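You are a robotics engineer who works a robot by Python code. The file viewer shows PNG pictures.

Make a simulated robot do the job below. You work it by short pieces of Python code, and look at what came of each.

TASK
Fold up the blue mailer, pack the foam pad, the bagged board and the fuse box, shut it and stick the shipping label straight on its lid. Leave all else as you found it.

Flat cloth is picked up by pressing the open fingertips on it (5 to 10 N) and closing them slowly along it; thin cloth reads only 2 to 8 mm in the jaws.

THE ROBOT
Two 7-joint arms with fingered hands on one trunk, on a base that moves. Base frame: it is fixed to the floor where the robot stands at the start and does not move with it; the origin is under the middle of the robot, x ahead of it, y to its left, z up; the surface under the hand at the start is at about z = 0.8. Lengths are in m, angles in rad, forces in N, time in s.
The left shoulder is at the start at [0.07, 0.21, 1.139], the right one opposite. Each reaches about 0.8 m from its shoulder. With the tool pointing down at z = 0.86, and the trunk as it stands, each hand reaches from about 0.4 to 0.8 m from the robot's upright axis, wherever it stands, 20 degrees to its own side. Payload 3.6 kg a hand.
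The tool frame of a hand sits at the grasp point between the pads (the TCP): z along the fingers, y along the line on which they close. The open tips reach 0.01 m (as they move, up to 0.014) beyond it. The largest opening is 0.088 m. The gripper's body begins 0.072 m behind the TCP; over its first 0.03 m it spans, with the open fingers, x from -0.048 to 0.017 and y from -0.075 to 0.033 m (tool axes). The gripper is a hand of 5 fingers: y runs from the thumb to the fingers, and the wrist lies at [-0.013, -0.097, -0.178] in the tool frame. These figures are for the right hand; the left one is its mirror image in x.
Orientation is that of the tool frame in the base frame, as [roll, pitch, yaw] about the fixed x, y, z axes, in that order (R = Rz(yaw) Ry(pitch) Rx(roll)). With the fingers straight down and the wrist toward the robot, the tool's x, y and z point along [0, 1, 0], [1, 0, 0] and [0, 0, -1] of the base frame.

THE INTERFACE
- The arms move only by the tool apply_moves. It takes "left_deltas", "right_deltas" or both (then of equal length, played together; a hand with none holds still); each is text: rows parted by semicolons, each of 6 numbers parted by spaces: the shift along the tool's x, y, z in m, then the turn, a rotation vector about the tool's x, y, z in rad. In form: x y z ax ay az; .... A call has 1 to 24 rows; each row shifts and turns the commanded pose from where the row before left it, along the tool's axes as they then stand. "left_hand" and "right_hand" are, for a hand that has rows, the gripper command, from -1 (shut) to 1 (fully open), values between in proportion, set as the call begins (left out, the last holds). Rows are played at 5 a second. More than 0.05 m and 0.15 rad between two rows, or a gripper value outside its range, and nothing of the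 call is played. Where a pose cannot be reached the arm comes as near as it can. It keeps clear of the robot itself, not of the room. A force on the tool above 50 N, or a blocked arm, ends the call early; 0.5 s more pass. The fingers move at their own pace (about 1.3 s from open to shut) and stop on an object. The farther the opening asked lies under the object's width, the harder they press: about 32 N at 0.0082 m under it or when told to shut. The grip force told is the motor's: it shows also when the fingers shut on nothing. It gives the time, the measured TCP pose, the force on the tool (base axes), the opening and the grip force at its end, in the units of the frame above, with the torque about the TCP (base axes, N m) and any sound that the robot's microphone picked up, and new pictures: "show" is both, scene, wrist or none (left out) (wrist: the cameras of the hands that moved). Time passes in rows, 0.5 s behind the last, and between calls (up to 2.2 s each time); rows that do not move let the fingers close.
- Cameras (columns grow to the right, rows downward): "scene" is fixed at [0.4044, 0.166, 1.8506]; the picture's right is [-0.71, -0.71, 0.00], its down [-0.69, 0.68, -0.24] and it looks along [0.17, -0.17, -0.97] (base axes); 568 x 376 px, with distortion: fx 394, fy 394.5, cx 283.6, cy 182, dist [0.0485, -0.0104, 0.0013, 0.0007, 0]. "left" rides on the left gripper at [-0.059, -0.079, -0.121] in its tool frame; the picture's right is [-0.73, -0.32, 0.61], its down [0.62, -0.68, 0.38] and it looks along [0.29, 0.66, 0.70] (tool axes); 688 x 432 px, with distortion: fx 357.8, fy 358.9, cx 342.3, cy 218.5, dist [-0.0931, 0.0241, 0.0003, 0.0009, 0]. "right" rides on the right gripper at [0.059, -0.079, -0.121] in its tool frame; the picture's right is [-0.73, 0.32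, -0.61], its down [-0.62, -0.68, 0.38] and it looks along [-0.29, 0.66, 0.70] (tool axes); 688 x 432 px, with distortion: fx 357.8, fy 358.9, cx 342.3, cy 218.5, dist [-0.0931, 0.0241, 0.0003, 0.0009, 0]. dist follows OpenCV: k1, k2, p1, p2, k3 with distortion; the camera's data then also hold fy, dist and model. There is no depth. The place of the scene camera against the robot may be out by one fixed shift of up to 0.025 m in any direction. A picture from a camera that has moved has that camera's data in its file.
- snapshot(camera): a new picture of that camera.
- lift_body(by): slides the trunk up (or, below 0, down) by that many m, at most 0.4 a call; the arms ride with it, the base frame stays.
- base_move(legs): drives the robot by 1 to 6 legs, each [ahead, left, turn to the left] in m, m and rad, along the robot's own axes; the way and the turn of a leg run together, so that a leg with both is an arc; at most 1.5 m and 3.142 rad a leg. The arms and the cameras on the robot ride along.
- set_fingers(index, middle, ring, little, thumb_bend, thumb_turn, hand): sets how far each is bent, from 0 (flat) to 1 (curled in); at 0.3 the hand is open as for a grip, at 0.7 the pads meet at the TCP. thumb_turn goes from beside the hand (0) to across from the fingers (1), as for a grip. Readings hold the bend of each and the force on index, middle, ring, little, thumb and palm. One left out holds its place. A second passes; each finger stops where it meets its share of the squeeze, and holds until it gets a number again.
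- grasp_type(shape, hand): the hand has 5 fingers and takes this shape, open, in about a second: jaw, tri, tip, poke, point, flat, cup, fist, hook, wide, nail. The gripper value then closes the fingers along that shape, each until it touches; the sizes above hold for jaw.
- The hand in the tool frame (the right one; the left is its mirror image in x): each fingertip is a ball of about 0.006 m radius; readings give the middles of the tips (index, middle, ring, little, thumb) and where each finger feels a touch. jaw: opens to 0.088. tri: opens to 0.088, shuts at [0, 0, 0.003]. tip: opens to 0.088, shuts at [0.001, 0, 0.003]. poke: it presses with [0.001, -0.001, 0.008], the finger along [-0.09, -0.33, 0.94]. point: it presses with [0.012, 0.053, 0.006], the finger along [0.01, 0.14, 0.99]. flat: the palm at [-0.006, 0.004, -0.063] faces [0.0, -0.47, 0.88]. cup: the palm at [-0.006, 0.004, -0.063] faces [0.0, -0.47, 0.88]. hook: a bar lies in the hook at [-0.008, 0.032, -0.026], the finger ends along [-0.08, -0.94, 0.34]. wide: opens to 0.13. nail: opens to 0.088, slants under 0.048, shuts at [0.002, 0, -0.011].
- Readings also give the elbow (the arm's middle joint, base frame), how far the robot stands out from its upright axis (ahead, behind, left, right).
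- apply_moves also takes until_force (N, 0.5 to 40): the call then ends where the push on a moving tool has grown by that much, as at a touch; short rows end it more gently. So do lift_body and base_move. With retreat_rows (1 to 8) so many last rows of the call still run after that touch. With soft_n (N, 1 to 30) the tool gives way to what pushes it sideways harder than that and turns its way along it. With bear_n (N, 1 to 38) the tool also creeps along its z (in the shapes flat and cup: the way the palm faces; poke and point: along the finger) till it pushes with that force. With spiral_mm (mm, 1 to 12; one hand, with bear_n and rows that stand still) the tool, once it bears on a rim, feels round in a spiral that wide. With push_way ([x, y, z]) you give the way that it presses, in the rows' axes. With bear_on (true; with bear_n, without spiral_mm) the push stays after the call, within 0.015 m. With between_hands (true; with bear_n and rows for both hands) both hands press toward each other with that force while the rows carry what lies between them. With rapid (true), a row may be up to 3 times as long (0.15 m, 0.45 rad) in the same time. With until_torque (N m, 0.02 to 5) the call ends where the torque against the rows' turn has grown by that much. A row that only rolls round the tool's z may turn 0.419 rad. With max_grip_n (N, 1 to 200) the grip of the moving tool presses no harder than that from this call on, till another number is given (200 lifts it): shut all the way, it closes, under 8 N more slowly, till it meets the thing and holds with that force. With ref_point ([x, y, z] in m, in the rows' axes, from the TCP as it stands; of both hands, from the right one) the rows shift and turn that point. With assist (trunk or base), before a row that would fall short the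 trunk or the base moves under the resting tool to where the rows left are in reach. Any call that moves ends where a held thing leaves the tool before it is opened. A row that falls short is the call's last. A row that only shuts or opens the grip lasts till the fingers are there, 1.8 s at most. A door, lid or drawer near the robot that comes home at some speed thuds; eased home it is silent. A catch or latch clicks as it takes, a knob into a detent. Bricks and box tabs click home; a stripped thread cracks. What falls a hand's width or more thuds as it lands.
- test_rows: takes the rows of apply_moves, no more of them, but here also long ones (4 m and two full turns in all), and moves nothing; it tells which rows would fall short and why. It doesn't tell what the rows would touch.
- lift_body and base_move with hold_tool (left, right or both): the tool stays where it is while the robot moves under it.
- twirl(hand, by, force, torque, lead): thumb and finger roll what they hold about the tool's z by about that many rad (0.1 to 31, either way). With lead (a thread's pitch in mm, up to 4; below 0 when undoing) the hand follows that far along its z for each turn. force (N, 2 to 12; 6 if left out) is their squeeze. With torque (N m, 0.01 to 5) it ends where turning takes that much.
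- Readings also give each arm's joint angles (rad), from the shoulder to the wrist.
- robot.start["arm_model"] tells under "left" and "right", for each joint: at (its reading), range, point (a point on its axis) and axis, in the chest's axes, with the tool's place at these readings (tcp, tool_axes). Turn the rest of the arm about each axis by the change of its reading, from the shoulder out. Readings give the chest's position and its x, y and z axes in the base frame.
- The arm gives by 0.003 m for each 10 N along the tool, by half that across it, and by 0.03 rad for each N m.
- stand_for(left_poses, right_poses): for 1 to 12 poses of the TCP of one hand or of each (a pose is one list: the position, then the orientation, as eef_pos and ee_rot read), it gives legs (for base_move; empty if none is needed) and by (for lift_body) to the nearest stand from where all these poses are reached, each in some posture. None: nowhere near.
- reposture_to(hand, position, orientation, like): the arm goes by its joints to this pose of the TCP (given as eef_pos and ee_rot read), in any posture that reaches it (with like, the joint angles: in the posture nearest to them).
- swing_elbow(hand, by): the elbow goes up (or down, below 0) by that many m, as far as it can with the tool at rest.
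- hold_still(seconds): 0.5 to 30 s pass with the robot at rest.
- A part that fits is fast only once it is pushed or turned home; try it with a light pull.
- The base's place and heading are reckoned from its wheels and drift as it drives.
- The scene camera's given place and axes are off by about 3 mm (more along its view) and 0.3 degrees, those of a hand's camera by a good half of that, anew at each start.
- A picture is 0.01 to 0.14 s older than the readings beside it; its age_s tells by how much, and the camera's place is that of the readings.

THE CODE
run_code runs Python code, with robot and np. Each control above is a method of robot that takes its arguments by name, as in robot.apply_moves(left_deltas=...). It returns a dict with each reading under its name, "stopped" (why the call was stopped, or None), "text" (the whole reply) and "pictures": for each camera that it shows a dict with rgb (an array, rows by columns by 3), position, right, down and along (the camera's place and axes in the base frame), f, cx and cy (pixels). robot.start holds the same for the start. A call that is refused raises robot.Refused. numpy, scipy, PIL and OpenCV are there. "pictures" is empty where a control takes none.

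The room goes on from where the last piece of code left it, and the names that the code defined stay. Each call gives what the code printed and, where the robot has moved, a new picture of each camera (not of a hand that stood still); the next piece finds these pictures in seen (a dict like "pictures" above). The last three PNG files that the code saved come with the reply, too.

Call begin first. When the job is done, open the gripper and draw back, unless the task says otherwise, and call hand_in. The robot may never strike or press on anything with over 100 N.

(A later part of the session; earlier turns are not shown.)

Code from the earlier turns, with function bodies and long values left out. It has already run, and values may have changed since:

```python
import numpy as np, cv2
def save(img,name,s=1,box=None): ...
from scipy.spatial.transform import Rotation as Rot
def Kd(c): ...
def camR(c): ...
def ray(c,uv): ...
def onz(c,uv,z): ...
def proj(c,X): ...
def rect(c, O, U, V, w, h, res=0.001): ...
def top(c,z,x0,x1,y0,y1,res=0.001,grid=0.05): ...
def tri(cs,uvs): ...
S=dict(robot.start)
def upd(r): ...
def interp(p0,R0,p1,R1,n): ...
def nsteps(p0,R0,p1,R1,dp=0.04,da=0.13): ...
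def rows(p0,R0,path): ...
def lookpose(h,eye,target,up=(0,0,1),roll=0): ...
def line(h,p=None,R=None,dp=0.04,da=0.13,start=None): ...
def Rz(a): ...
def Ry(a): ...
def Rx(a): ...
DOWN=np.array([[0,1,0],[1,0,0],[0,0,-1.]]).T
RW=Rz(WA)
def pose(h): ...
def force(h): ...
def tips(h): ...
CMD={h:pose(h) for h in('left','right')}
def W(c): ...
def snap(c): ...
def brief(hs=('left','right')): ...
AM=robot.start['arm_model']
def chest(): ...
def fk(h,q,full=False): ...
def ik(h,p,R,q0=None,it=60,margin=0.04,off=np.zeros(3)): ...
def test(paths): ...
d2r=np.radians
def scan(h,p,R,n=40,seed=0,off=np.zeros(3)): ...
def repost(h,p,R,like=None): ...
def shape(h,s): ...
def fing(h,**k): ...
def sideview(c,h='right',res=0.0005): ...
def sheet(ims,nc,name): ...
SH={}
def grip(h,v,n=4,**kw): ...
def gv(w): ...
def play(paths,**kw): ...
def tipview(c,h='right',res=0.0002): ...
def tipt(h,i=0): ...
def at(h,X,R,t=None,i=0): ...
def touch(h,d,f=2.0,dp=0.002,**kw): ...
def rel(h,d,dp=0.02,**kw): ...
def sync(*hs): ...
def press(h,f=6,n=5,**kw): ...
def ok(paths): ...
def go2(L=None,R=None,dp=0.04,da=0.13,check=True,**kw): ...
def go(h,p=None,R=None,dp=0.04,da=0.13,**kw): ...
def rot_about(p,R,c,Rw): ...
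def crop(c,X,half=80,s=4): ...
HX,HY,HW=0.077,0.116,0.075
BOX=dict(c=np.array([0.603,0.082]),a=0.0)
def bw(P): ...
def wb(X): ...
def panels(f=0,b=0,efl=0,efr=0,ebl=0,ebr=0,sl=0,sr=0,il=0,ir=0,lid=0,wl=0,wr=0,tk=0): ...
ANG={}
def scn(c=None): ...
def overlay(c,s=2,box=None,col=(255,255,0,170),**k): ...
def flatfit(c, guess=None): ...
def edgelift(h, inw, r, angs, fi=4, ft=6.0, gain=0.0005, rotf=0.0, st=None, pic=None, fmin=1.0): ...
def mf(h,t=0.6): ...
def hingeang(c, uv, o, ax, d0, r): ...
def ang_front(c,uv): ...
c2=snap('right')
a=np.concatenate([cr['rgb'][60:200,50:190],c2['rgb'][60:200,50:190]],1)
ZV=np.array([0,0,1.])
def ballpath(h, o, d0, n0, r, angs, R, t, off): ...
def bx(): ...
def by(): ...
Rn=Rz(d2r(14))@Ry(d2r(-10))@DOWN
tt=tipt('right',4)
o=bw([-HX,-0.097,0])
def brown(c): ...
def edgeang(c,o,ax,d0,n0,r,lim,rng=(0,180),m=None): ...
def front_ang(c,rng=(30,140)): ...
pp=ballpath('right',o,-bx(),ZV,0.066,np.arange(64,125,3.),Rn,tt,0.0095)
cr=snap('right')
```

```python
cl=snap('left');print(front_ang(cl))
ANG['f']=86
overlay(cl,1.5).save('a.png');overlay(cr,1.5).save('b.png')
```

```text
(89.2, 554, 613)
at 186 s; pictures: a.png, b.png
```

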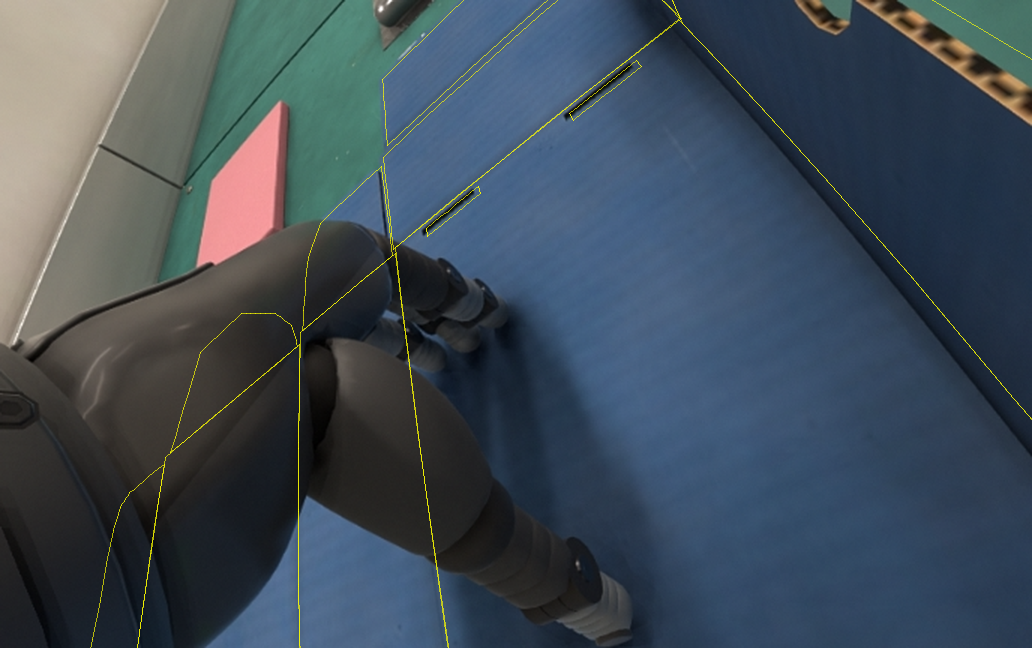

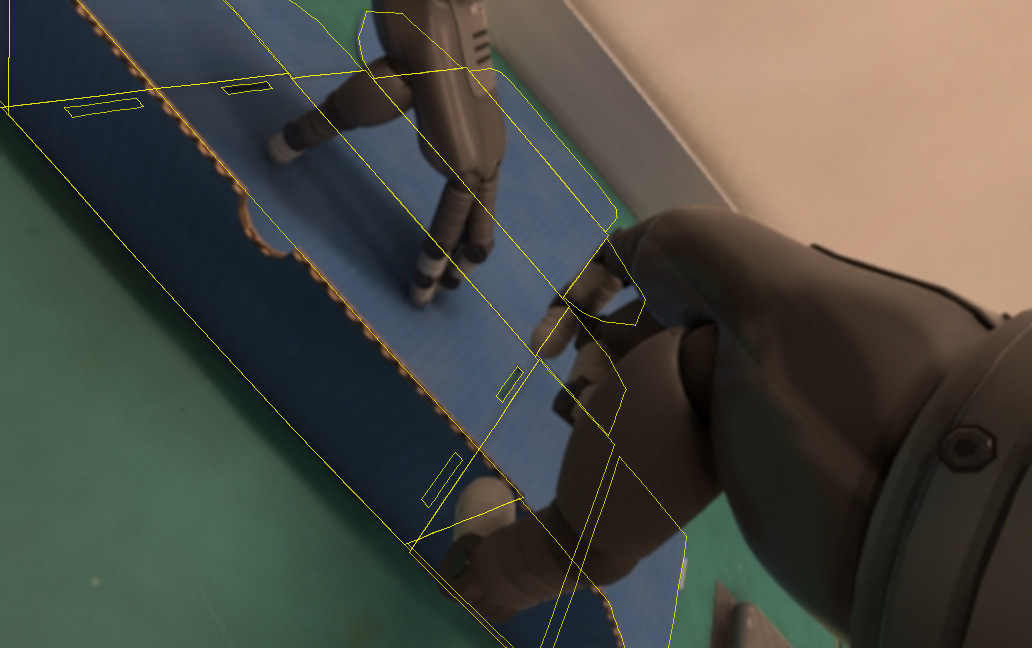

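```python
ANG['f']=87.5
def O(yaw=0,pitch=0,roll=0):
    # yaw about z; pitch>0 lifts the fingers' direction forward; roll about the heading
    return Rz(d2r(yaw))@Ry(d2r(-pitch))@Rx(d2r(roll))@DOWN
def best(h,p,R,off=np.zeros(3)):
    rg=np.array(AM[h]['range']);res=[]
    for q0 in([1.4,0.6,-2.1,2.0,0.3,-1.1,1.8],[1.0,0.5,-1.2,1.3,1.5,-1.0,-0.8],[0.6,0.4,-0.8,1.8,1.5,-0.8,0.5],[1.9,0.8,-1.7,1.9,1.2,-1.2,1.1],S[h+'_joint angles']):
        q,e=ik(h,p,R,q0,off=np.array(off,float));res.append((e>1e-3,-np.minimum(q-rg[:,0],rg[:,1]-q).min() if e<=1e-3 else e,q))
    res.sort(key=lambda t:t[:2]);r=res[0]
    return ('FAIL %.3f'%r[1] if r[0] else 'm %.2f'%-r[1])+' '+str(r[2].round(2))
for dz in(0,-0.08):
  for xf in(0.45,0.48):
    print('dz',dz,'xf',xf)
    for pit in(0,15):
        print('  L pit',pit,best('left',[xf,0.12,0.865],O(0,pit),[0,0,dz]),'|',best('left',[xf,0.12,0.92],O(0,pit),[0,0,dz]))
    for yaw in(45,60,75):
        R=O(yaw,18);print('  R yaw',yaw,best('right',np.array([xf+0.31,-0.055,0.812])-R@SH['flat'][1],R,[0,0,dz]))
```

```text
dz 0 xf 0.45
  L pit 0 m 0.09 [ 1.71  0.31 -2.24  2.23  0.65 -1.33  2.21] | m 0.08 [ 1.85  0.35 -2.17  2.31  0.81 -1.33  2.16]
  L pit 15 m 0.06 [-0.15  0.03 -0.65  2.28 -0.56 -1.36  0.51] | m 0.07 [ 2.1  -0.06 -2.49  2.38  0.64 -1.34  2.75]
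  R yaw 45 m 0.82 [ 0.78  0.53 -0.91  0.93  1.76 -0.6  -1.06]
  R yaw 60 FAIL 0.008 [ 1.18  0.37 -2.05  0.38  0.09  0.88  1.3 ]
  R yaw 75 FAIL 0.053 [ 1.05  0.44 -1.26  0.48  2.34 -1.06 -1.75]
dz 0 xf 0.48
  L pit 0 m 0.05 [ 1.56  0.43 -2.07  2.14  0.63 -1.36  1.98] | m 0.06 [ 1.74  0.43 -2.06  2.21  0.79 -1.35  1.98]
  L pit 15 m 0.05 [-0.05  0.02 -0.62  2.2  -0.49 -1.36  0.51] | m 0.07 [ 2.    0.1  -2.43  2.3   0.6  -1.35  2.54]
  R yaw 45 m 0.59 [ 0.88  0.39 -0.85  0.62  1.84 -0.68 -1.26]
  R yaw 60 FAIL 0.035 [ 1.16  0.27 -2.12  0.18  0.17  0.95  1.32]
  R yaw 75 FAIL 0.079 [ 1.19  0.28 -2.13  0.18  0.1   1.12  1.21]
dz -0.08 xf 0.45
  L pit 0 m 0.10 [ 1.92  0.36 -2.14  2.33  0.89 -1.32  2.14] | m 0.09 [ 2.04  0.42 -2.03  2.36  1.07 -1.32  2.04]
  L pit 15 m 0.08 [ 2.15  0.   -2.42  2.42  0.69 -1.34  2.68] | m 0.04 [ 2.24  0.17 -2.26  2.47  0.83 -1.35  2.47]
  R yaw 45 m 0.78 [ 0.87  0.68 -0.97  1.2   1.61 -0.64 -0.71]
  R yaw 60 m 0.55 [ 1.13  0.58 -1.33  0.76  2.31 -0.85 -1.38]
  R yaw 75 FAIL 0.029 [ 1.41  0.38 -2.41  0.44  0.32  1.14  1.24]
dz -0.08 xf 0.48
  L pit 0 m 0.06 [ 1.8   0.44 -2.03  2.24  0.87 -1.35  1.96] | m 0.06 [ 1.94  0.47 -1.95  2.26  1.04 -1.36  1.89]
  L pit 15 m 0.07 [ 2.06  0.14 -2.38  2.34  0.65 -1.34  2.49] | m 0.09 [ 2.18  0.25 -2.25  2.39  0.8  -1.33  2.34]
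  R yaw 45 m 0.74 [ 1.14  0.64 -1.43  0.98  2.13 -0.5  -0.97]
  R yaw 60 FAIL 0.003 [ 1.32  0.3  -2.31  0.26  0.27  1.01  1.42]
  R yaw 75 FAIL 0.056 [ 1.2   0.29 -0.92  0.18  1.98 -1.28 -1.73]
at 186 s; pictures: none, as the robot has not moved
```

```python
sync();rel('left',[0,0,0.02]);go('left',[0.62,0.20,0.93])
rel('right',[0,0,0.03]);shape('right','jaw');grip('right',gv(0.04));sync()
ya=np.degrees(BOX['a'])
G=bw([-HX-0.004,-0.05,0.061]);RG=O(ya,-2)
go('right',G+[0,0,0.045],RG);sync('right');go('right',G)
print(tips('right'))
grip('right',-1,max_grip_n=15);brief('right');print(tips('right'),S.get('right_touch'))
```

```text
ERR left [-0.0005 -0.0015 -0.008 ] 0.02321784999548458
ERR left [-0.     -0.003  -0.0049] 0.023368595363080735
[[ 0.5489  0.0375  0.8601]
 [ 0.5504  0.0232  0.8617]
 [ 0.5515  0.0095  0.8649]
 [ 0.5531 -0.0041  0.8754]
 [ 0.4969  0.031   0.8633]]
right [0.5245 0.032  0.8655] rv [-0.1  1.6  1.2] F [-0.5  0.5  0.6] w 0.0 ff [8.2, 2.0, 3.8, 0.6, 14.3, 0.0] q [ 1.57  0.47 -2.05  2.01  0.68 -1.22  1.83]
[[ 0.5262  0.0345  0.8624]
 [ 0.5265  0.023   0.8629]
 [ 0.5262  0.0079  0.8644]
 [ 0.5262 -0.0028  0.8752]
 [ 0.5152  0.0314  0.8638]] [[0.0032, -0.0021, 0.0046], [-0.0095, -0.0021, 0.0026], [-0.0236, -0.0015, 0.0007], [-0.0357, -0.0039, -0.0105], [0.0, -0.0046, 0.002]]
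at 198 s; pictures: scene, right, left
```

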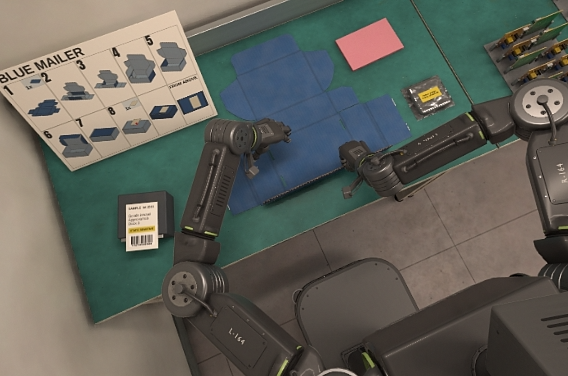

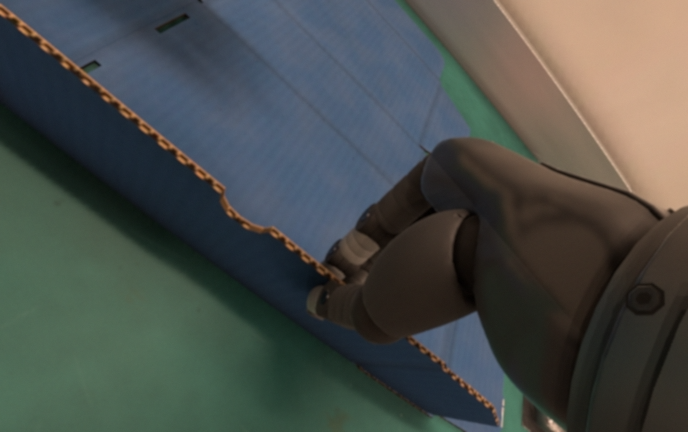

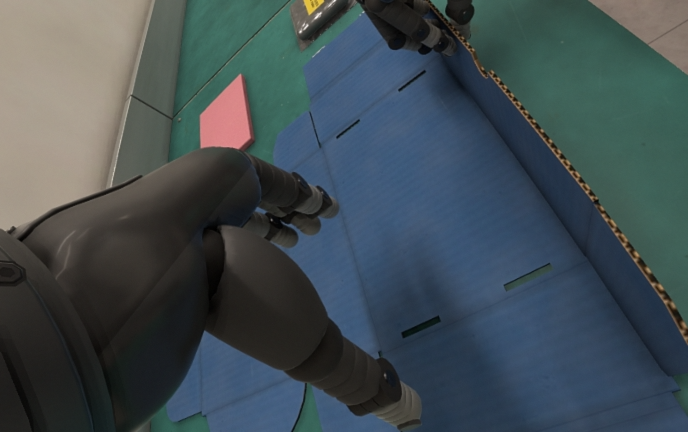

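```python
sync('left');print(flatfit(scn()))
p,R=CMD['right']
go('right',p+[-0.075,0,0.001],None,0.006)
brief('right')
c=scn();print(flatfit(c))
overlay(c,4,(190,20,430,240)).save('a.png');overlay(snap('left'),1.5).save('b.png')
```

```text
(array([0.6035, 0.0789]), np.float64(1.4349468992555043))
right [0.4497 0.0313 0.8674] rv [-0.1  1.4  1.2] F [0.2 0.2 0.1] w 0.0 ff [9.8, 1.6, 3.2, 0.0, 14.2, 0.1] q [ 1.66  0.42 -2.18  2.26  0.64 -1.35  2.1 ]
(array([0.5374, 0.0684]), np.float64(-5.389342144682441))
at 201 s; pictures: scene, right, a.png, b.png
```

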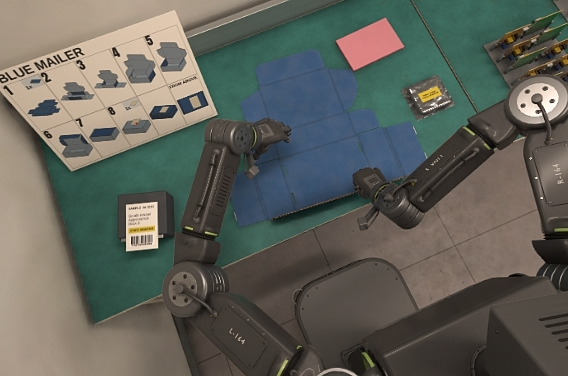

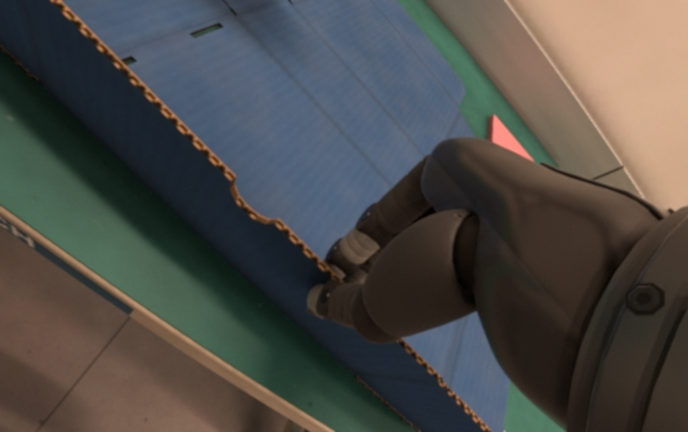

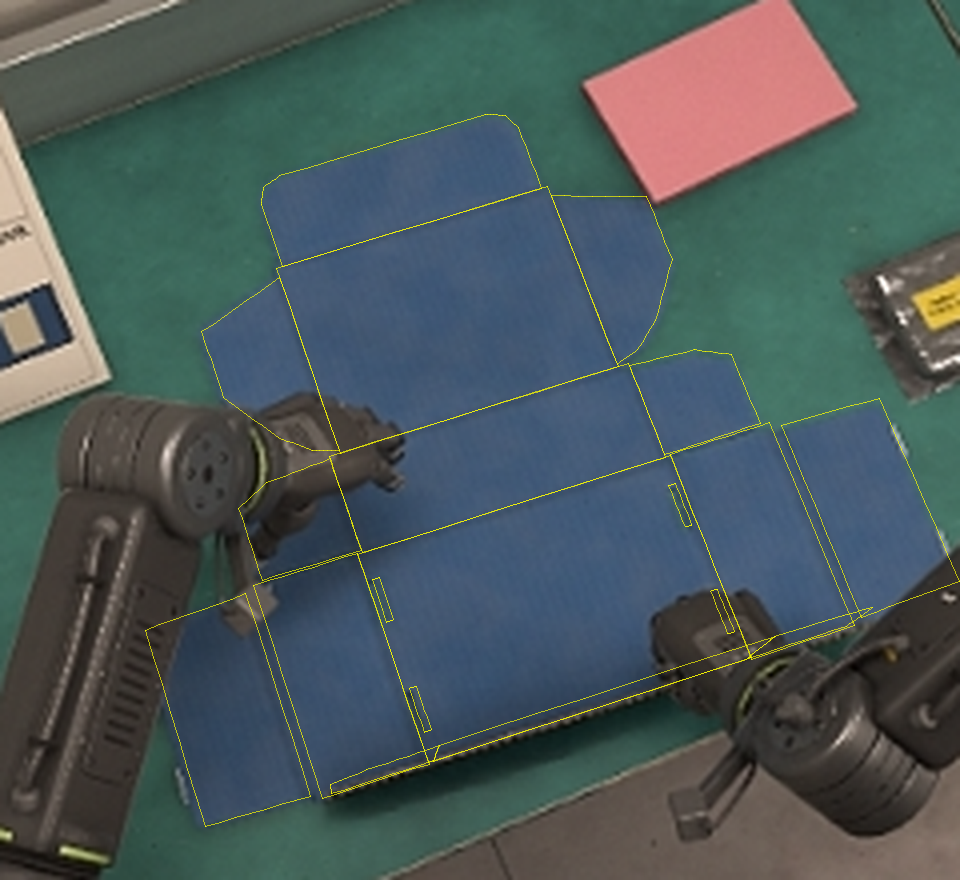

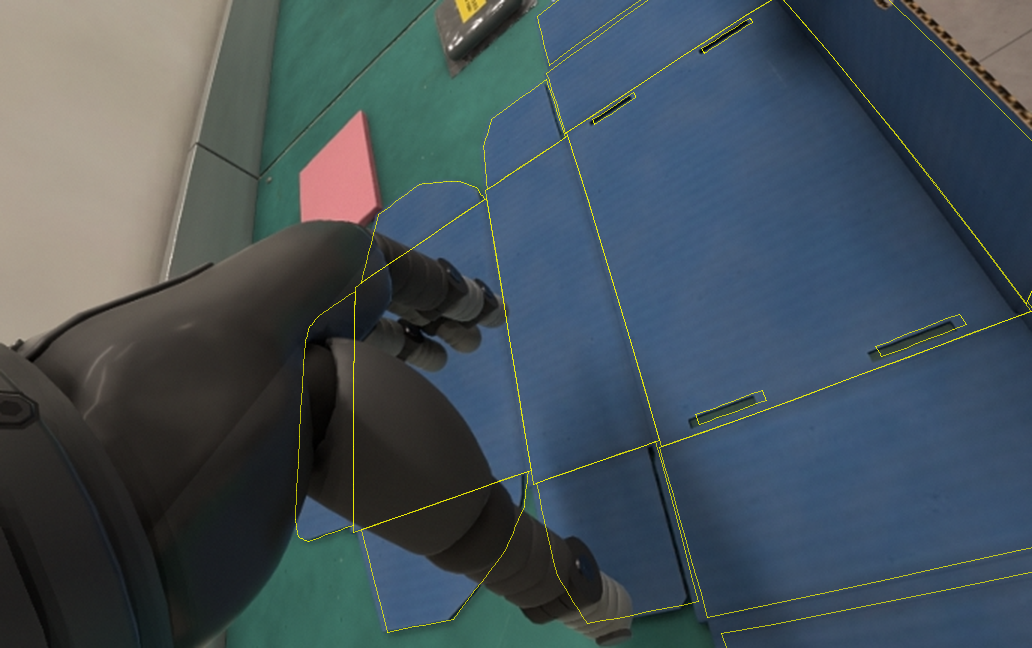

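```python
BOX['c']=BOX['c']+[0.001,0]
ya=np.degrees(BOX['a'])
p,R=CMD['right'];go('right',p+[0.004,0,0],O(ya+3,-2))
sync('left')
Rh=O(ya-80,-3)
go2(L=at('left',bw([HX+0.03,0.065,0.02]),Rh,i=1));sync('left')
touch('left',[0,0,-0.025],2.5,0.002)
press('left',16);brief()
print(flatfit(scn()))
def tiltpath(p,R,angs,fr):
    o=bw([HX,0,0]);out=[]
    for a in angs:
        p1=o+Rot.from_rotvec(by()*d2r(a)).apply(p-o);out.append((p1,Rot.from_rotvec(by()*d2r(a*fr)).as_matrix()@R))
    return out
for fr in(1,0.7,0.5,0.3):
    print(fr,test({'right':tiltpath(*CMD['right'],np.arange(3,49,3),fr)}))
```

```text
>> stopped in row 10 (left hand): the force on the tool changed by as much as was asked; the commanded pose now lies on the row's line, as far along as the tool got
left [0.6375 0.1742 0.8141] rv [  1.6   1.2 -85.5] F [-1.6  2.6 14.7] w 0.0869 ff [0.0, 15.1, 0.1, 0.0, 0.0, 0.1] q [ 1.04  0.39 -1.17  0.97  1.62 -1.13 -1.14]
right [0.4521 0.0309 0.8659] rv [ 0.2  2.2 -2.2] F [ 0.4 -0.1 -0.5] w 0.0 ff [9.9, 1.0, 2.7, 0.1, 13.3, 0.1] q [ 1.69  0.39 -2.2   2.24  0.69 -1.34  2.16]
(array([0.5358, 0.0656]), np.float64(-5.320967638080239))
1 every row is in reach
0.7 every row is in reach
0.5 every row is in reach
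0.3 every row is in reach
at 207 s; pictures: scene, right, left
```

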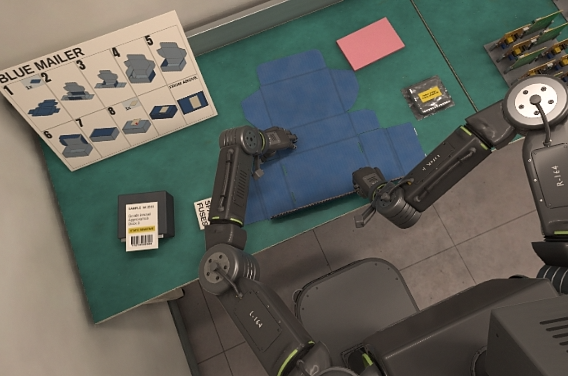

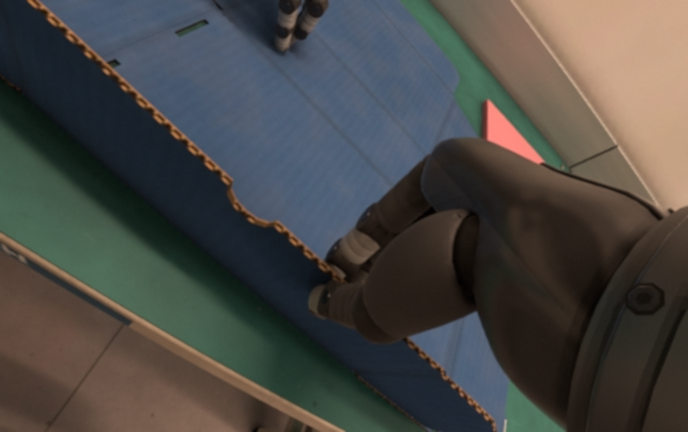

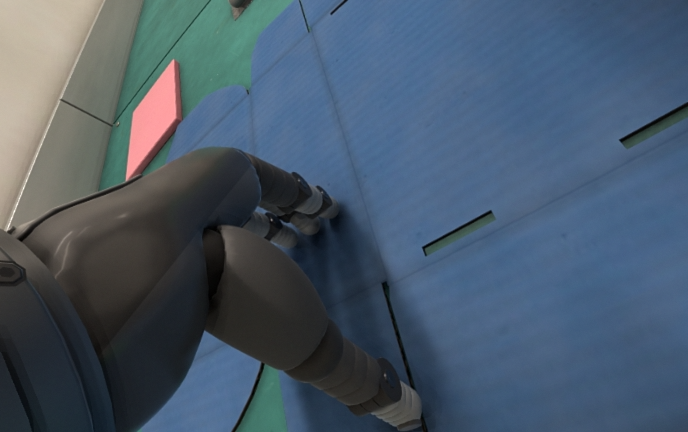

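```python
TP0=CMD['right'];tp=tiltpath(*TP0,np.arange(0,55,3),0.85)
for i0,i1 in((1,5),(5,8),(8,11)):
    play({'right':tp[i0:i1]});print(3*(i1-1),mf('right').round(1),RW.T@np.array(S['left_mean force']),S['right_finger forces'],S['left_finger forces'])
```

```text
12 [-0.1 -0.  -1.8] [-3.0713  2.9577 17.26  ] [12.2, 1.4, 1.0, 0.4, 14.6, 0.1] [0.0, 17.9, 0.1, 0.0, 0.0, 0.0]
21 [-0.6 -1.4 -1.6] [-3.3282  3.4802 16.98  ] [11.4, 1.7, 0.7, 0.7, 14.0, 0.1] [0.0, 17.4, 0.0, 0.0, 0.0, 0.1]
30 [-1.4 -2.3 -2.2] [-2.7437  4.2118 16.83  ] [8.2, 2.2, 1.9, 0.8, 13.3, 0.0] [0.0, 16.8, 0.0, 0.0, 0.0, 0.0]
at 213 s; pictures: scene, right
```

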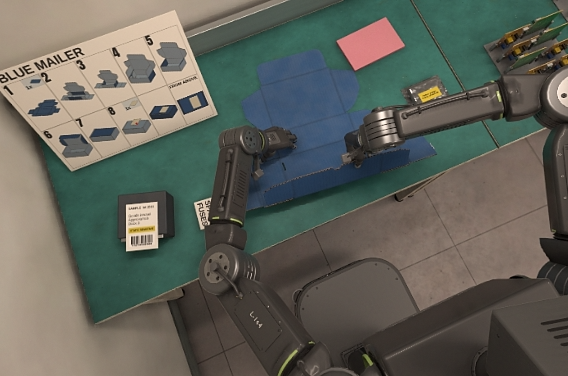

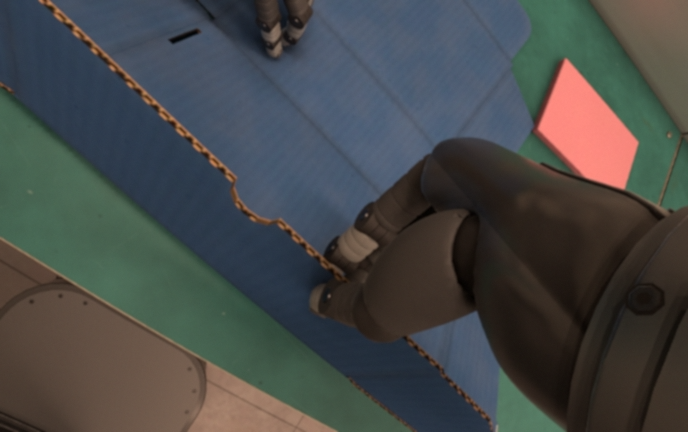

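```python
save(snap('scene')['rgb'],'a.png',6,(200,110,380,240));save(snap('left')['rgb'],'b.png',1.5)
```

```text
at 213 s; pictures: a.png, b.png
```

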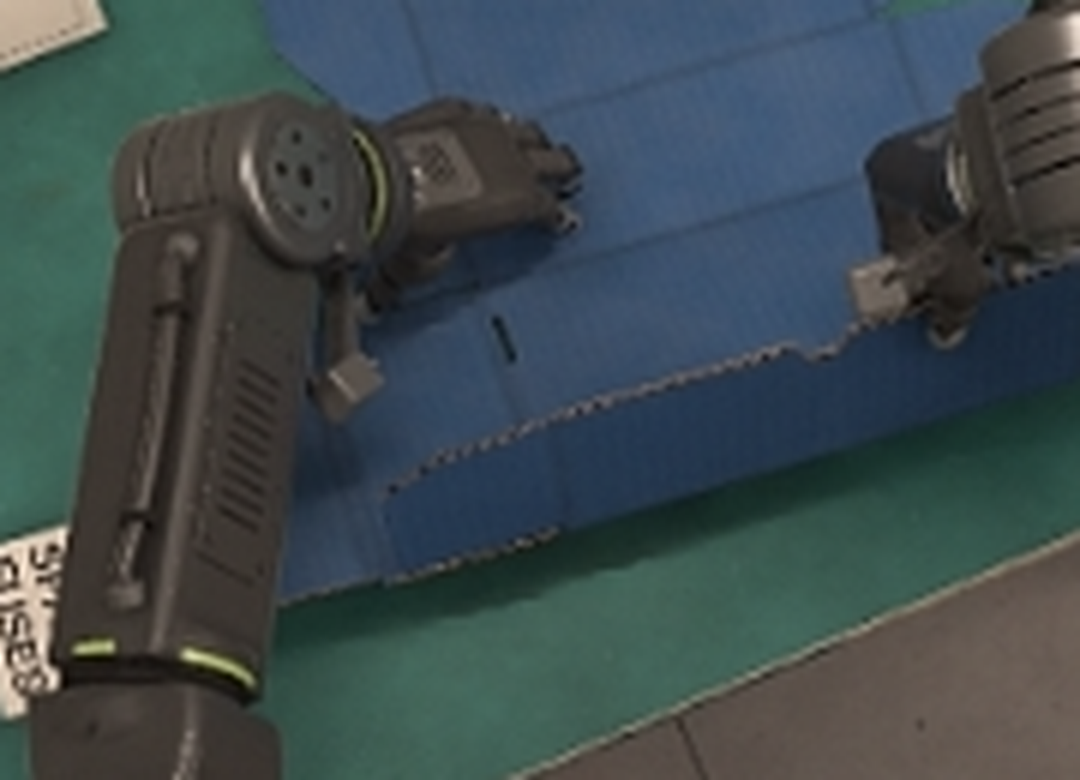

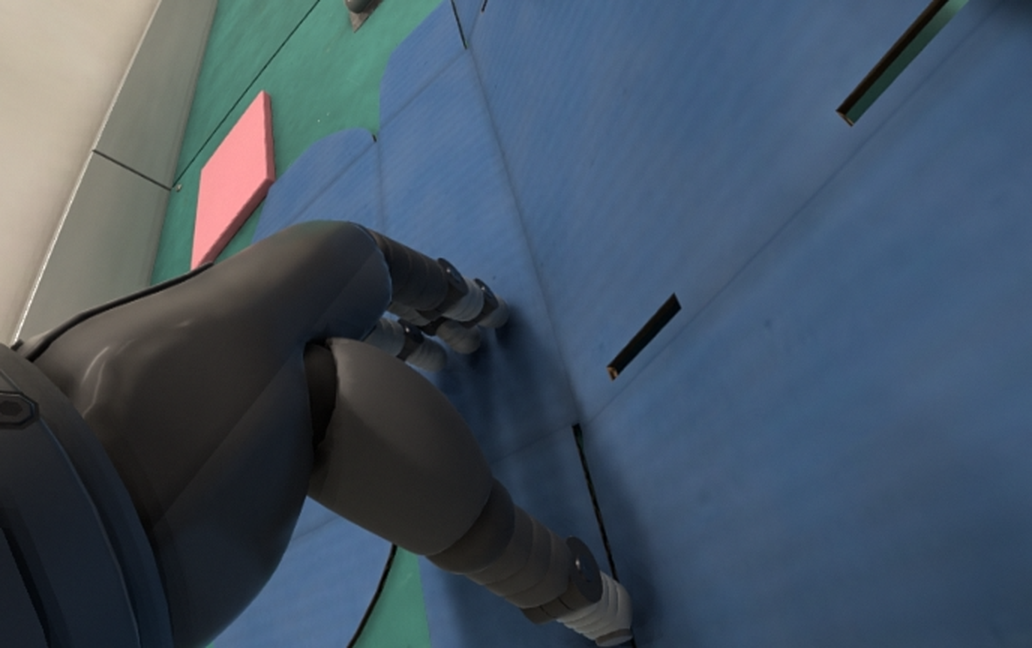

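```python
for i0,i1 in((11,13),(13,15),(15,16)):
    play({'right':tp[i0:i1]});print(3*(i1-1),mf('right').round(1),RW.T@np.array(S['left_mean force']),S['right_finger forces'],S['left_finger forces'])
save(snap('scene')['rgb'],'a.png',5,(200,110,380,240))
```

```text
36 [-1.5 -4.9 -1.8] [-2.7681  4.771  16.62  ] [12.0, 1.4, 1.4, 0.0, 14.5, 0.1] [0.0, 16.6, 0.1, 0.0, 0.1, 0.1]
42 [-1.2 -0.8 -1.7] [-2.2451  4.6955 15.6   ] [8.9, 1.7, 2.5, 0.3, 13.3, 0.1] [0.1, 15.3, 0.1, 0.1, 0.0, 0.0]
45 [-2.  -1.7 -1.5] [-1.7184  3.8381 15.93  ] [9.2, 2.2, 2.3, 0.4, 13.2, 0.0] [0.0, 17.2, 0.0, 0.0, 0.0, 0.1]
at 218 s; pictures: scene, right, a.png
```

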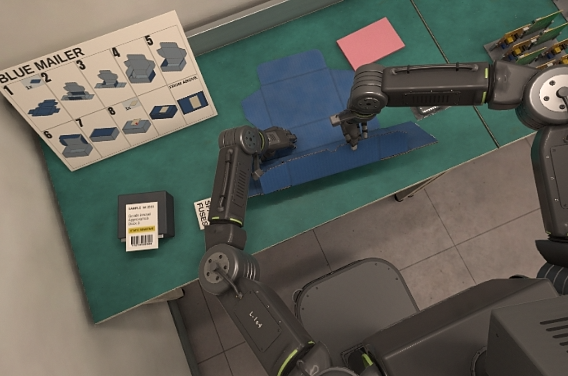

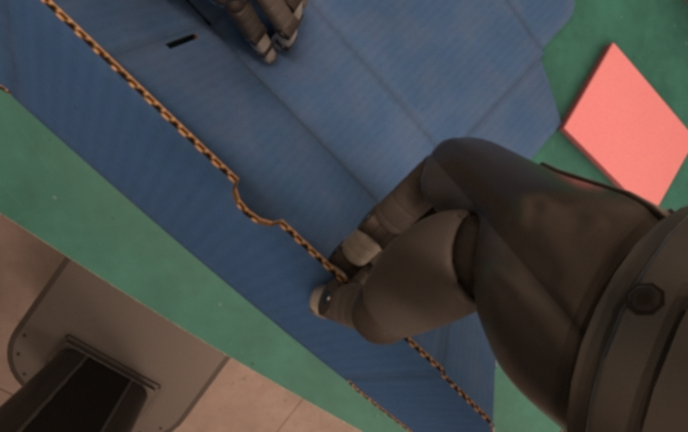

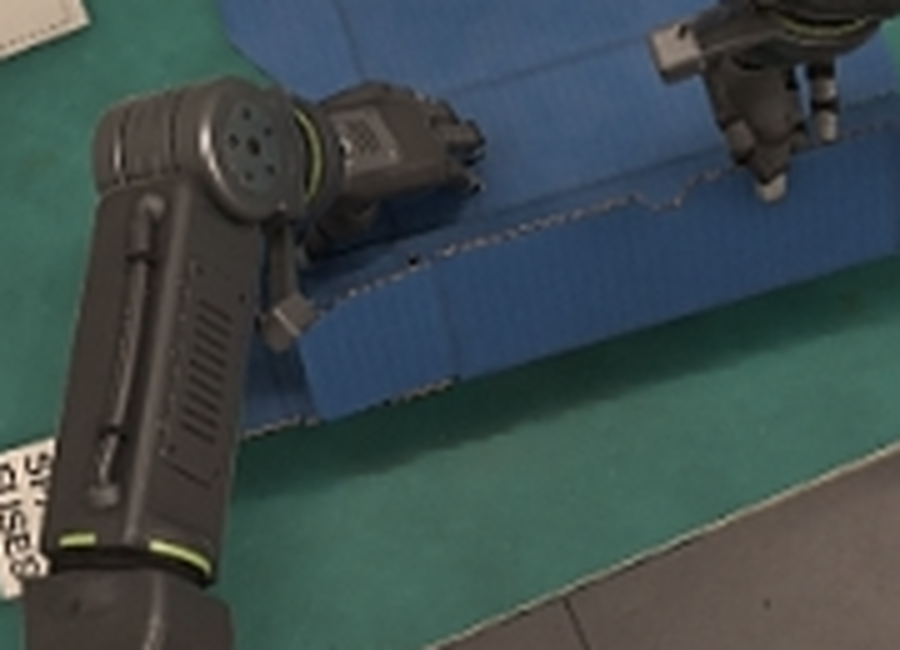

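```python
for seq in([14,13,12,11,10],[9,8],[7]):
    play({'right':[tp[i] for i in seq]});print(3*seq[-1],mf('right').round(1))
sync('left');rel('left',[0,0,0.07],0.01);sync('left')
play({'right':[tp[i] for i in(6,5,4,3,2,1,0)]});print(mf('right').round(1))
brief()
```

```text
30 [-0.6 -2.6 -0.5]
24 [ 0. -2. -0.]
21 [ 0.1 -1.7 -0.6]
ERR left [ 0.0009 -0.0021 -0.0079] 0.024781731704904303
[ 0.5 -0.  -0.1]
left [0.6385 0.1725 0.876 ] rv [  2.1   2.7 -85.5] F [0.3 0.6 0.4] w 0.0878 ff [0.1, 0.0, 0.0, 0.0, 0.0, 0.0] q [ 1.13  0.45 -1.15  1.13  1.6  -1.23 -0.98]
right [0.4512 0.0312 0.8672] rv [ 0.2  2.1 -2. ] F [ 0.5 -0.2  0.9] w 0.0 ff [10.4, 1.5, 2.1, 0.1, 13.7, 0.1] q [ 1.77  0.33 -2.28  2.25  0.71 -1.28  2.25]
at 229 s; pictures: scene, right, left
```

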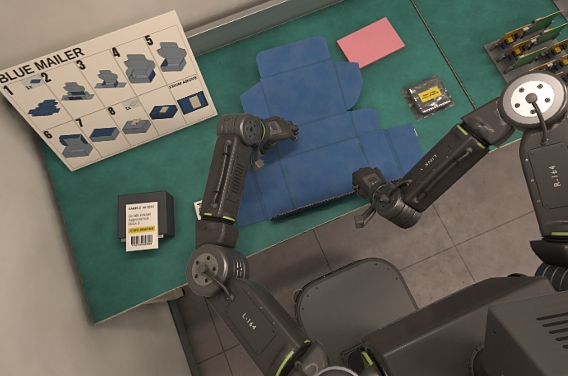

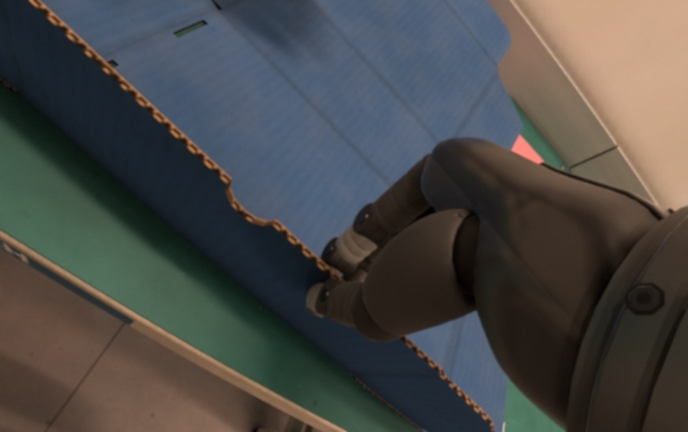

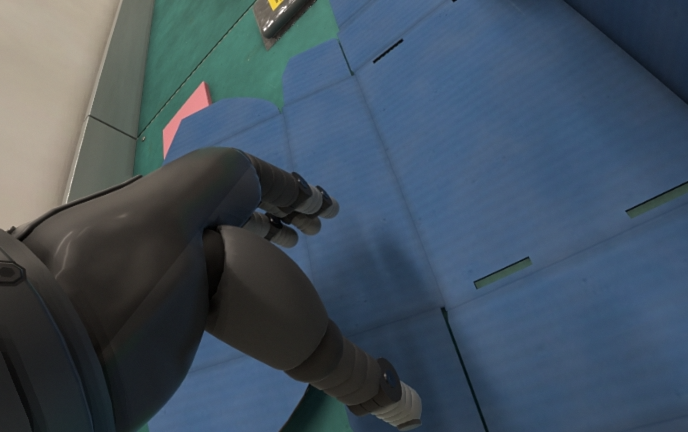

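```python
sync('left')
go2(L=at('left',bw([0.02,0.04,0.02]),Rh,i=1));sync('left')
touch('left',[0,0,-0.025],2.5,0.002)
press('left',14)
grip('right',gv(0.04));sync('right');rel('right',[0,0,0.05]);sync('right')
go('right',[0.52,-0.17,0.95],O(45,5))
def fitall(cs,keys,pose_=True,step=4):
    from scipy.optimize import minimize
    ms=[]
    for c in cs:
        rgb=c['rgb'].astype(float);sm=rgb.sum(-1)+30
        blue=np.clip((rgb[...,2]-rgb[...,1]-0.012*sm)/sm*40,0,1)
        green=np.clip((rgb[...,1]-rgb[...,2])/sm*40,0,1)*np.clip((rgb[...,1]-rgb[...,0])/sm*20,0,1)
        pink=np.clip((rgb[...,0]-rgb[...,1])/sm*10-0.6,0,1)
        ms.append((blue-np.maximum(green,pink)-0.02).astype(np.float32))
    def setv(v):
        if pose_: BOX['c']=v[:2]/1000;BOX['a']=d2r(v[2]/4);v=v[3:]
        for k,x in zip(keys,v): ANG[k]=float(x)
    def cost(v):
        setv(v);tot=0;PP=panels(**ANG)
        for c,m in zip(cs,ms):
            im=np.zeros((m.shape[0]*2,m.shape[1]*2),np.uint8)
            for nm,P in PP.items():
                Q=np.concatenate([np.linspace(P[i],P[(i+1)%len(P)],6,endpoint=False) for i in range(len(P))])
                uv=proj(c,Q);uv=uv[np.isfinite(uv).all(1)]
                if len(uv)>2: cv2.fillPoly(im,[np.round(((uv+0.5)*2-0.5)*16).astype(np.int32)],255,cv2.LINE_AA,4)
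            tot-=(cv2.resize(im,m.shape[::-1],interpolation=cv2.INTER_AREA)/255.*m).sum()*(1 if m.shape[1]<600 else 0.15)
        return tot
    x0=np.r_[(np.r_[BOX['c']*1000,np.degrees(BOX['a'])*4] if pose_ else []),[ANG.get(k,0) for k in keys]]
    r=minimize(cost,x0,method='Nelder-Mead',options=dict(initial_simplex=np.r_[[x0],x0+np.eye(len(x0))*step],xatol=0.2,fatol=1,maxfev=500))
    setv(r.x);return BOX['c'],round(np.degrees(BOX['a']),2),{k:round(ANG[k],1) for k in keys}
ANG['b']=15;c=scn();cr=snap('right');print(fitall([c,cr],['b']));print(front_ang(snap('left')),front_ang(cr))
overlay(c,4,(190,20,430,240)).save('a.png');overlay(cr,1.5).save('b.png')
```

```text
>> stopped in row 9 (left hand): the force on the tool changed by as much as was asked; the commanded pose now lies on the row's line, as far along as the tool got
(array([0.5346, 0.0714]), np.float64(-6.18), {'b': 17.3})
(87.0, 494, 494) (85.5, 414, 414)
at 240 s; pictures: scene, right, left, a.png, b.png
```

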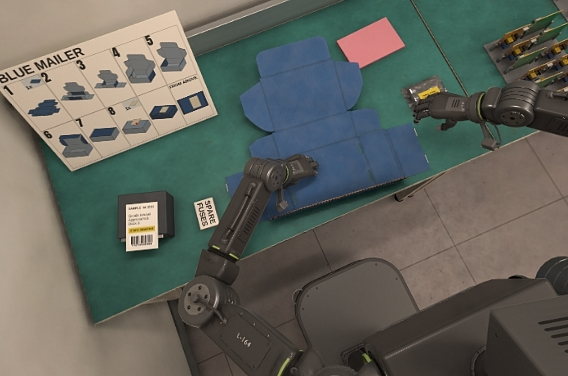

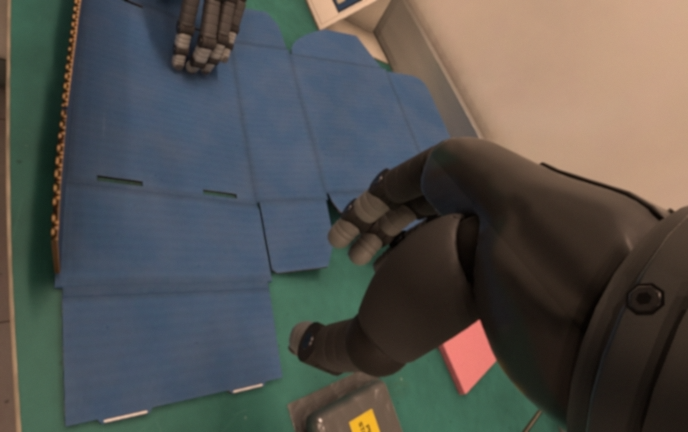

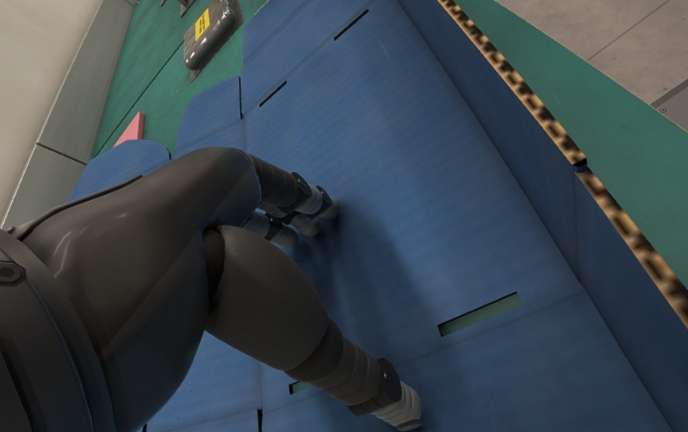

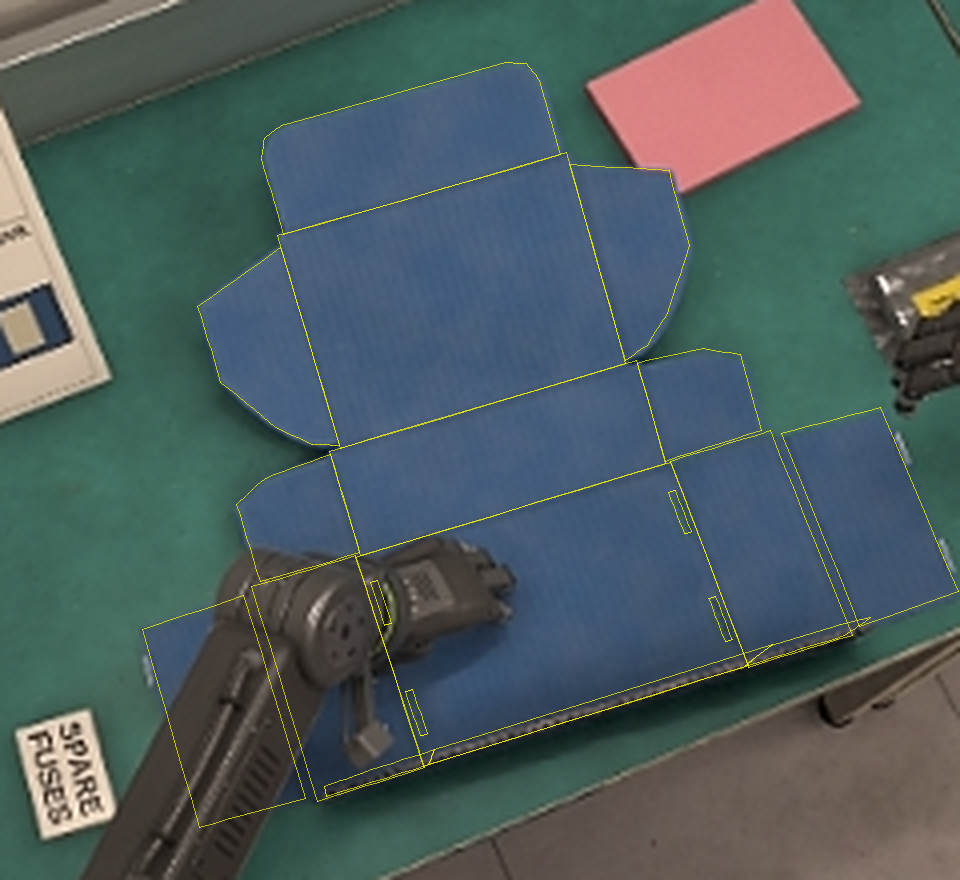

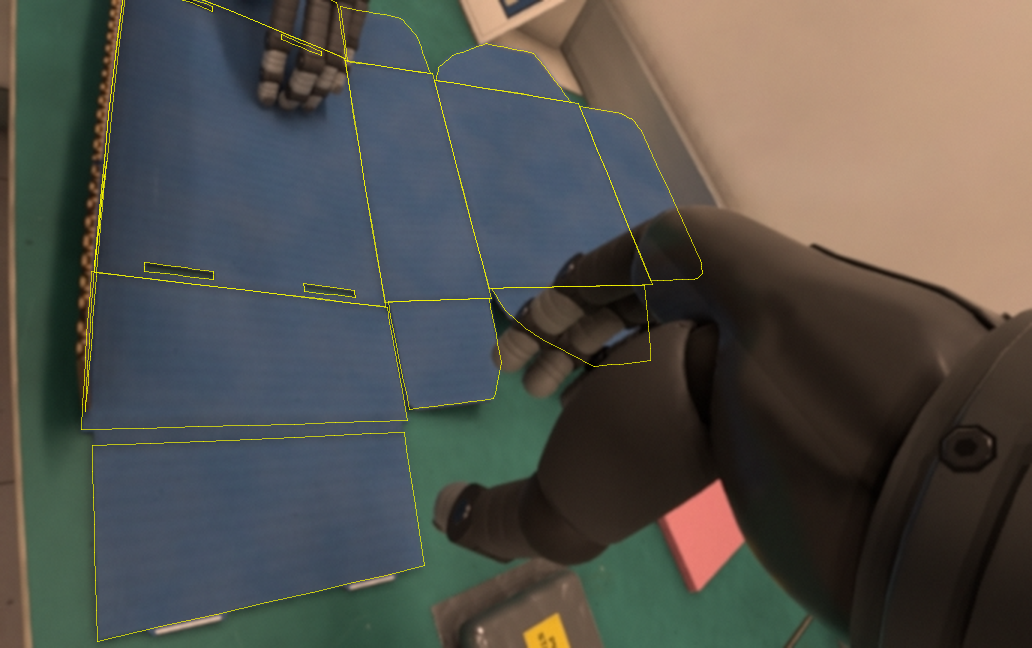

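```python
from scipy.optimize import brentq
MCP=np.array([[0.012,0.028,-0.062],[-0.007,0.030,-0.064],[-0.024,0.026,-0.064],[-0.040,0.018,-0.066]]);FL=[0.068,0.077,0.0725,0.059]
def caps(a,b,r,lab,out):
    n=max(2,int(np.linalg.norm(np.array(b)-a)/(0.7*r))+1)
    for p in np.linspace(a,b,n): out.append((*p,r,lab))
def handmodel(h,tp=None):
    tp=np.array(S[h+'_fingertips'] if tp is None else tp,float).copy()
    if h=='left': tp[:,0]*=-1
    out=[]
    for i,nm in enumerate(['index','middle','ring','little']):
        L=np.array([0.52,0.29,0.19])*FL[i];v=tp[i]-MCP[i];D=np.linalg.norm(v[1:])
        def ch(k): 
            an=np.array([0,k,1.7*k]);return np.cumsum(np.c_[L*np.cos(an),L*np.sin(an)],0)
        k=0 if D>=FL[i] else (brentq(lambda k:np.linalg.norm(ch(k)[-1])-D,0,2.2) if np.linalg.norm(ch(2.2)[-1])<D else 2.2)
        c=ch(k);a0=np.arctan2(v[2],v[1])-np.arctan2(c[-1,1],c[-1,0]);c=c@np.array([[np.cos(a0),np.sin(a0)],[-np.sin(a0),np.cos(a0)]])
        J=[MCP[i]]+[MCP[i]+[v[0]*f,*cc] for f,cc in zip((.52,.81,1),c)]
        for j,r in enumerate((0.008,0.007,0.006)): caps(J[j],J[j+1],r,nm+str(j),out)
    B=np.array([0.004,-0.016,-0.074]);v=tp[4]-B;D=np.linalg.norm(v);u=v/D
    w=np.array([0.5,-1,0.]);w-=u*(w@u);w/=np.linalg.norm(w);bul=np.sqrt(max(0,0.084**2-D*D))/2*0.8
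    J=[B,B+v*0.38+w*bul*0.9,B+v*0.8+w*bul*0.85,tp[4]]
    for j,r in enumerate((0.013,0.008,0.007)): caps(J[j],J[j+1],r,'thumb'+str(j),out)
    for x in(0.008,-0.012,-0.034): caps([x,-0.04,-0.098],[x,0.026,-0.066],0.013,'palm',out)
    out.append((-0.013,-0.053,-0.118,0.038,'flange'));out.append((-0.013,-0.097,-0.178,0.054,'wrist'))
    out.append((0.063,-0.087,-0.130,0.019,'camera'));caps([0.02,-0.07,-0.13],[0.063,-0.087,-0.135],0.009,'camera',out)
    P=np.array([o[:3] for o in out]);
    if h=='left': P[:,0]*=-1
    return P,np.array([o[3] for o in out]),np.array([o[4] for o in out])
def polydist(X,P):
    n=np.cross(P[1]-P[0],P[2]-P[1]);n/=np.linalg.norm(n);dn=(X-P[0])@n
    ins=np.ones(len(X),bool);de=np.full(len(X),9.)
    for i in range(len(P)):
        a,b=P[i],P[(i+1)%len(P)];e=b-a
        ins&=(np.cross(e,X-a)@n>=0);t=np.clip((X-a)@e/(e@e),0,1);de=np.minimum(de,np.linalg.norm(X-a-t[:,None]*e,axis=1))
    return np.where(ins,abs(dn),de)
OBJ={'foam':([0.785,-0.30,0.8],[0.905,-0.125,0.816]),'bag':([0.572,-0.347,0.8],[0.678,-0.225,0.828]),'fuse':([0.525,0.385,0.8],[0.605,0.445,0.823]),'disp':([0.52,0.47,0.8],[0.69,0.63,0.87]),'table':([0.412,-2,0.76],[1.1,0.78,0.801])}
def clear(h,p,R,hm=None,thr=0.012,other=None,**k):
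    P,r,lab=hm or handmodel(h);X=p+P@R.T;res=[]
    for nm,Q in panels(**{**ANG,**k}).items():
        if nm.startswith('slot'): continue
        d=polydist(X,Q)-r-0.0012;i=d.argmin()
        if d[i]<thr: res.append((d[i],nm,lab[i]))
    for nm,(lo,hi) in OBJ.items():
        d=np.linalg.norm(np.maximum(0,np.maximum(np.array(lo)-X,X-np.array(hi))),axis=1)-r;i=d.argmin()
        if d[i]<thr: res.append((d[i],nm,lab[i]))
    oh='left' if h=='right' else 'right'
    if other is not False:
        po,Ro=other[:2] if other else pose(oh);Po,ro,lo=other[2] if other and len(other)>2 else handmodel(oh);Y=po+Po@Ro.T
        d=np.linalg.norm(X[:,None]-Y[None],axis=2)-r[:,None]-ro[None];i,j=np.unravel_index(d.argmin(),d.shape)
        if d[i,j]<0.03: res.append((d[i,j],'OTHER '+lo[j],lab[i]))
    return ', '.join('%s/%s %.0f'%(nm,l,d*1000) for d,nm,l in sorted(res))
shape('right','point');fing('right',index=0.0,middle=1,ring=1,little=1,thumb_bend=1,thumb_turn=0.9)
TI=np.array(S['right_fingertips']);print(TI,S['right_bend'])
ya=np.degrees(BOX['a'])
o=bw([HX,-0.140,0]);angs=np.arange(6,141,4.)
Rs=[O(ya+np.interp(a,[6,40,100,140],[52,55,80,88]),np.interp(a,[6,60,140],[10,14,14])) for a in angs]
PB=ballpath('right',o,bx(),ZV,0.178,angs,Rs,TI[0],0.0)
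for a,(p,R) in list(zip(angs,PB))[::3]:
    b=max(17,a-12);print(a,clear('right',p,R,b=b,lid=(10 if a>28 else 0),wr=(12 if a>28 else 0)),'|',best('right',p,R))
```

```text
[[ 0.0097  0.0806 -0.0212]
 [-0.0085 -0.006  -0.048 ]
 [-0.0212 -0.0086 -0.053 ]
 [-0.0307 -0.0083 -0.056 ]
 [ 0.0137  0.0304 -0.0285]] [0.0, 1.0, 1.0, 1.0, 1.0, 0.89]
6.0 wingr/index0 -7, table/middle0 7 | m 0.51 [ 0.99  0.44 -0.93  0.55  1.77 -0.82 -1.19]
18.0 wingr/index2 -4 | m 0.66 [ 1.16  0.61 -1.46  0.79  2.2  -0.67 -1.12]
30.0 wingr/index2 4 | m 0.69 [ 1.22  0.73 -1.52  1.    2.17 -0.63 -1.  ]
42.0 wingr/index2 4 | m 0.70 [ 1.28  0.83 -1.57  1.18  2.16 -0.61 -0.93]
54.0 wingr/index2 4 | m 0.67 [ 1.31  0.91 -1.57  1.29  2.2  -0.67 -0.98]
66.0 wingr/index2 4 | m 0.63 [ 1.35  0.98 -1.58  1.39  2.23 -0.72 -1.03]
78.0 wingr/index2 4 | m 0.60 [ 1.37  1.05 -1.59  1.5   2.26 -0.76 -1.07]
90.0 wingr/index2 4 | m 0.58 [ 1.39  1.11 -1.62  1.59  2.29 -0.8  -1.13]
102.0 wingr/index0 -0 | m 0.55 [ 1.4   1.17 -1.65  1.68  2.31 -0.81 -1.19]
114.0 wingr/index0 -5 | m 0.55 [ 1.4   1.23 -1.7   1.79  2.31 -0.78 -1.23]
126.0 wingr/index1 -8 | m 0.55 [ 1.38  1.27 -1.75  1.86  2.32 -0.74 -1.29]
138.0 wingr/index1 -7 | m 0.53 [ 1.34  1.29 -1.8   1.9   2.33 -0.7  -1.38]
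at 244 s; pictures: scene
```

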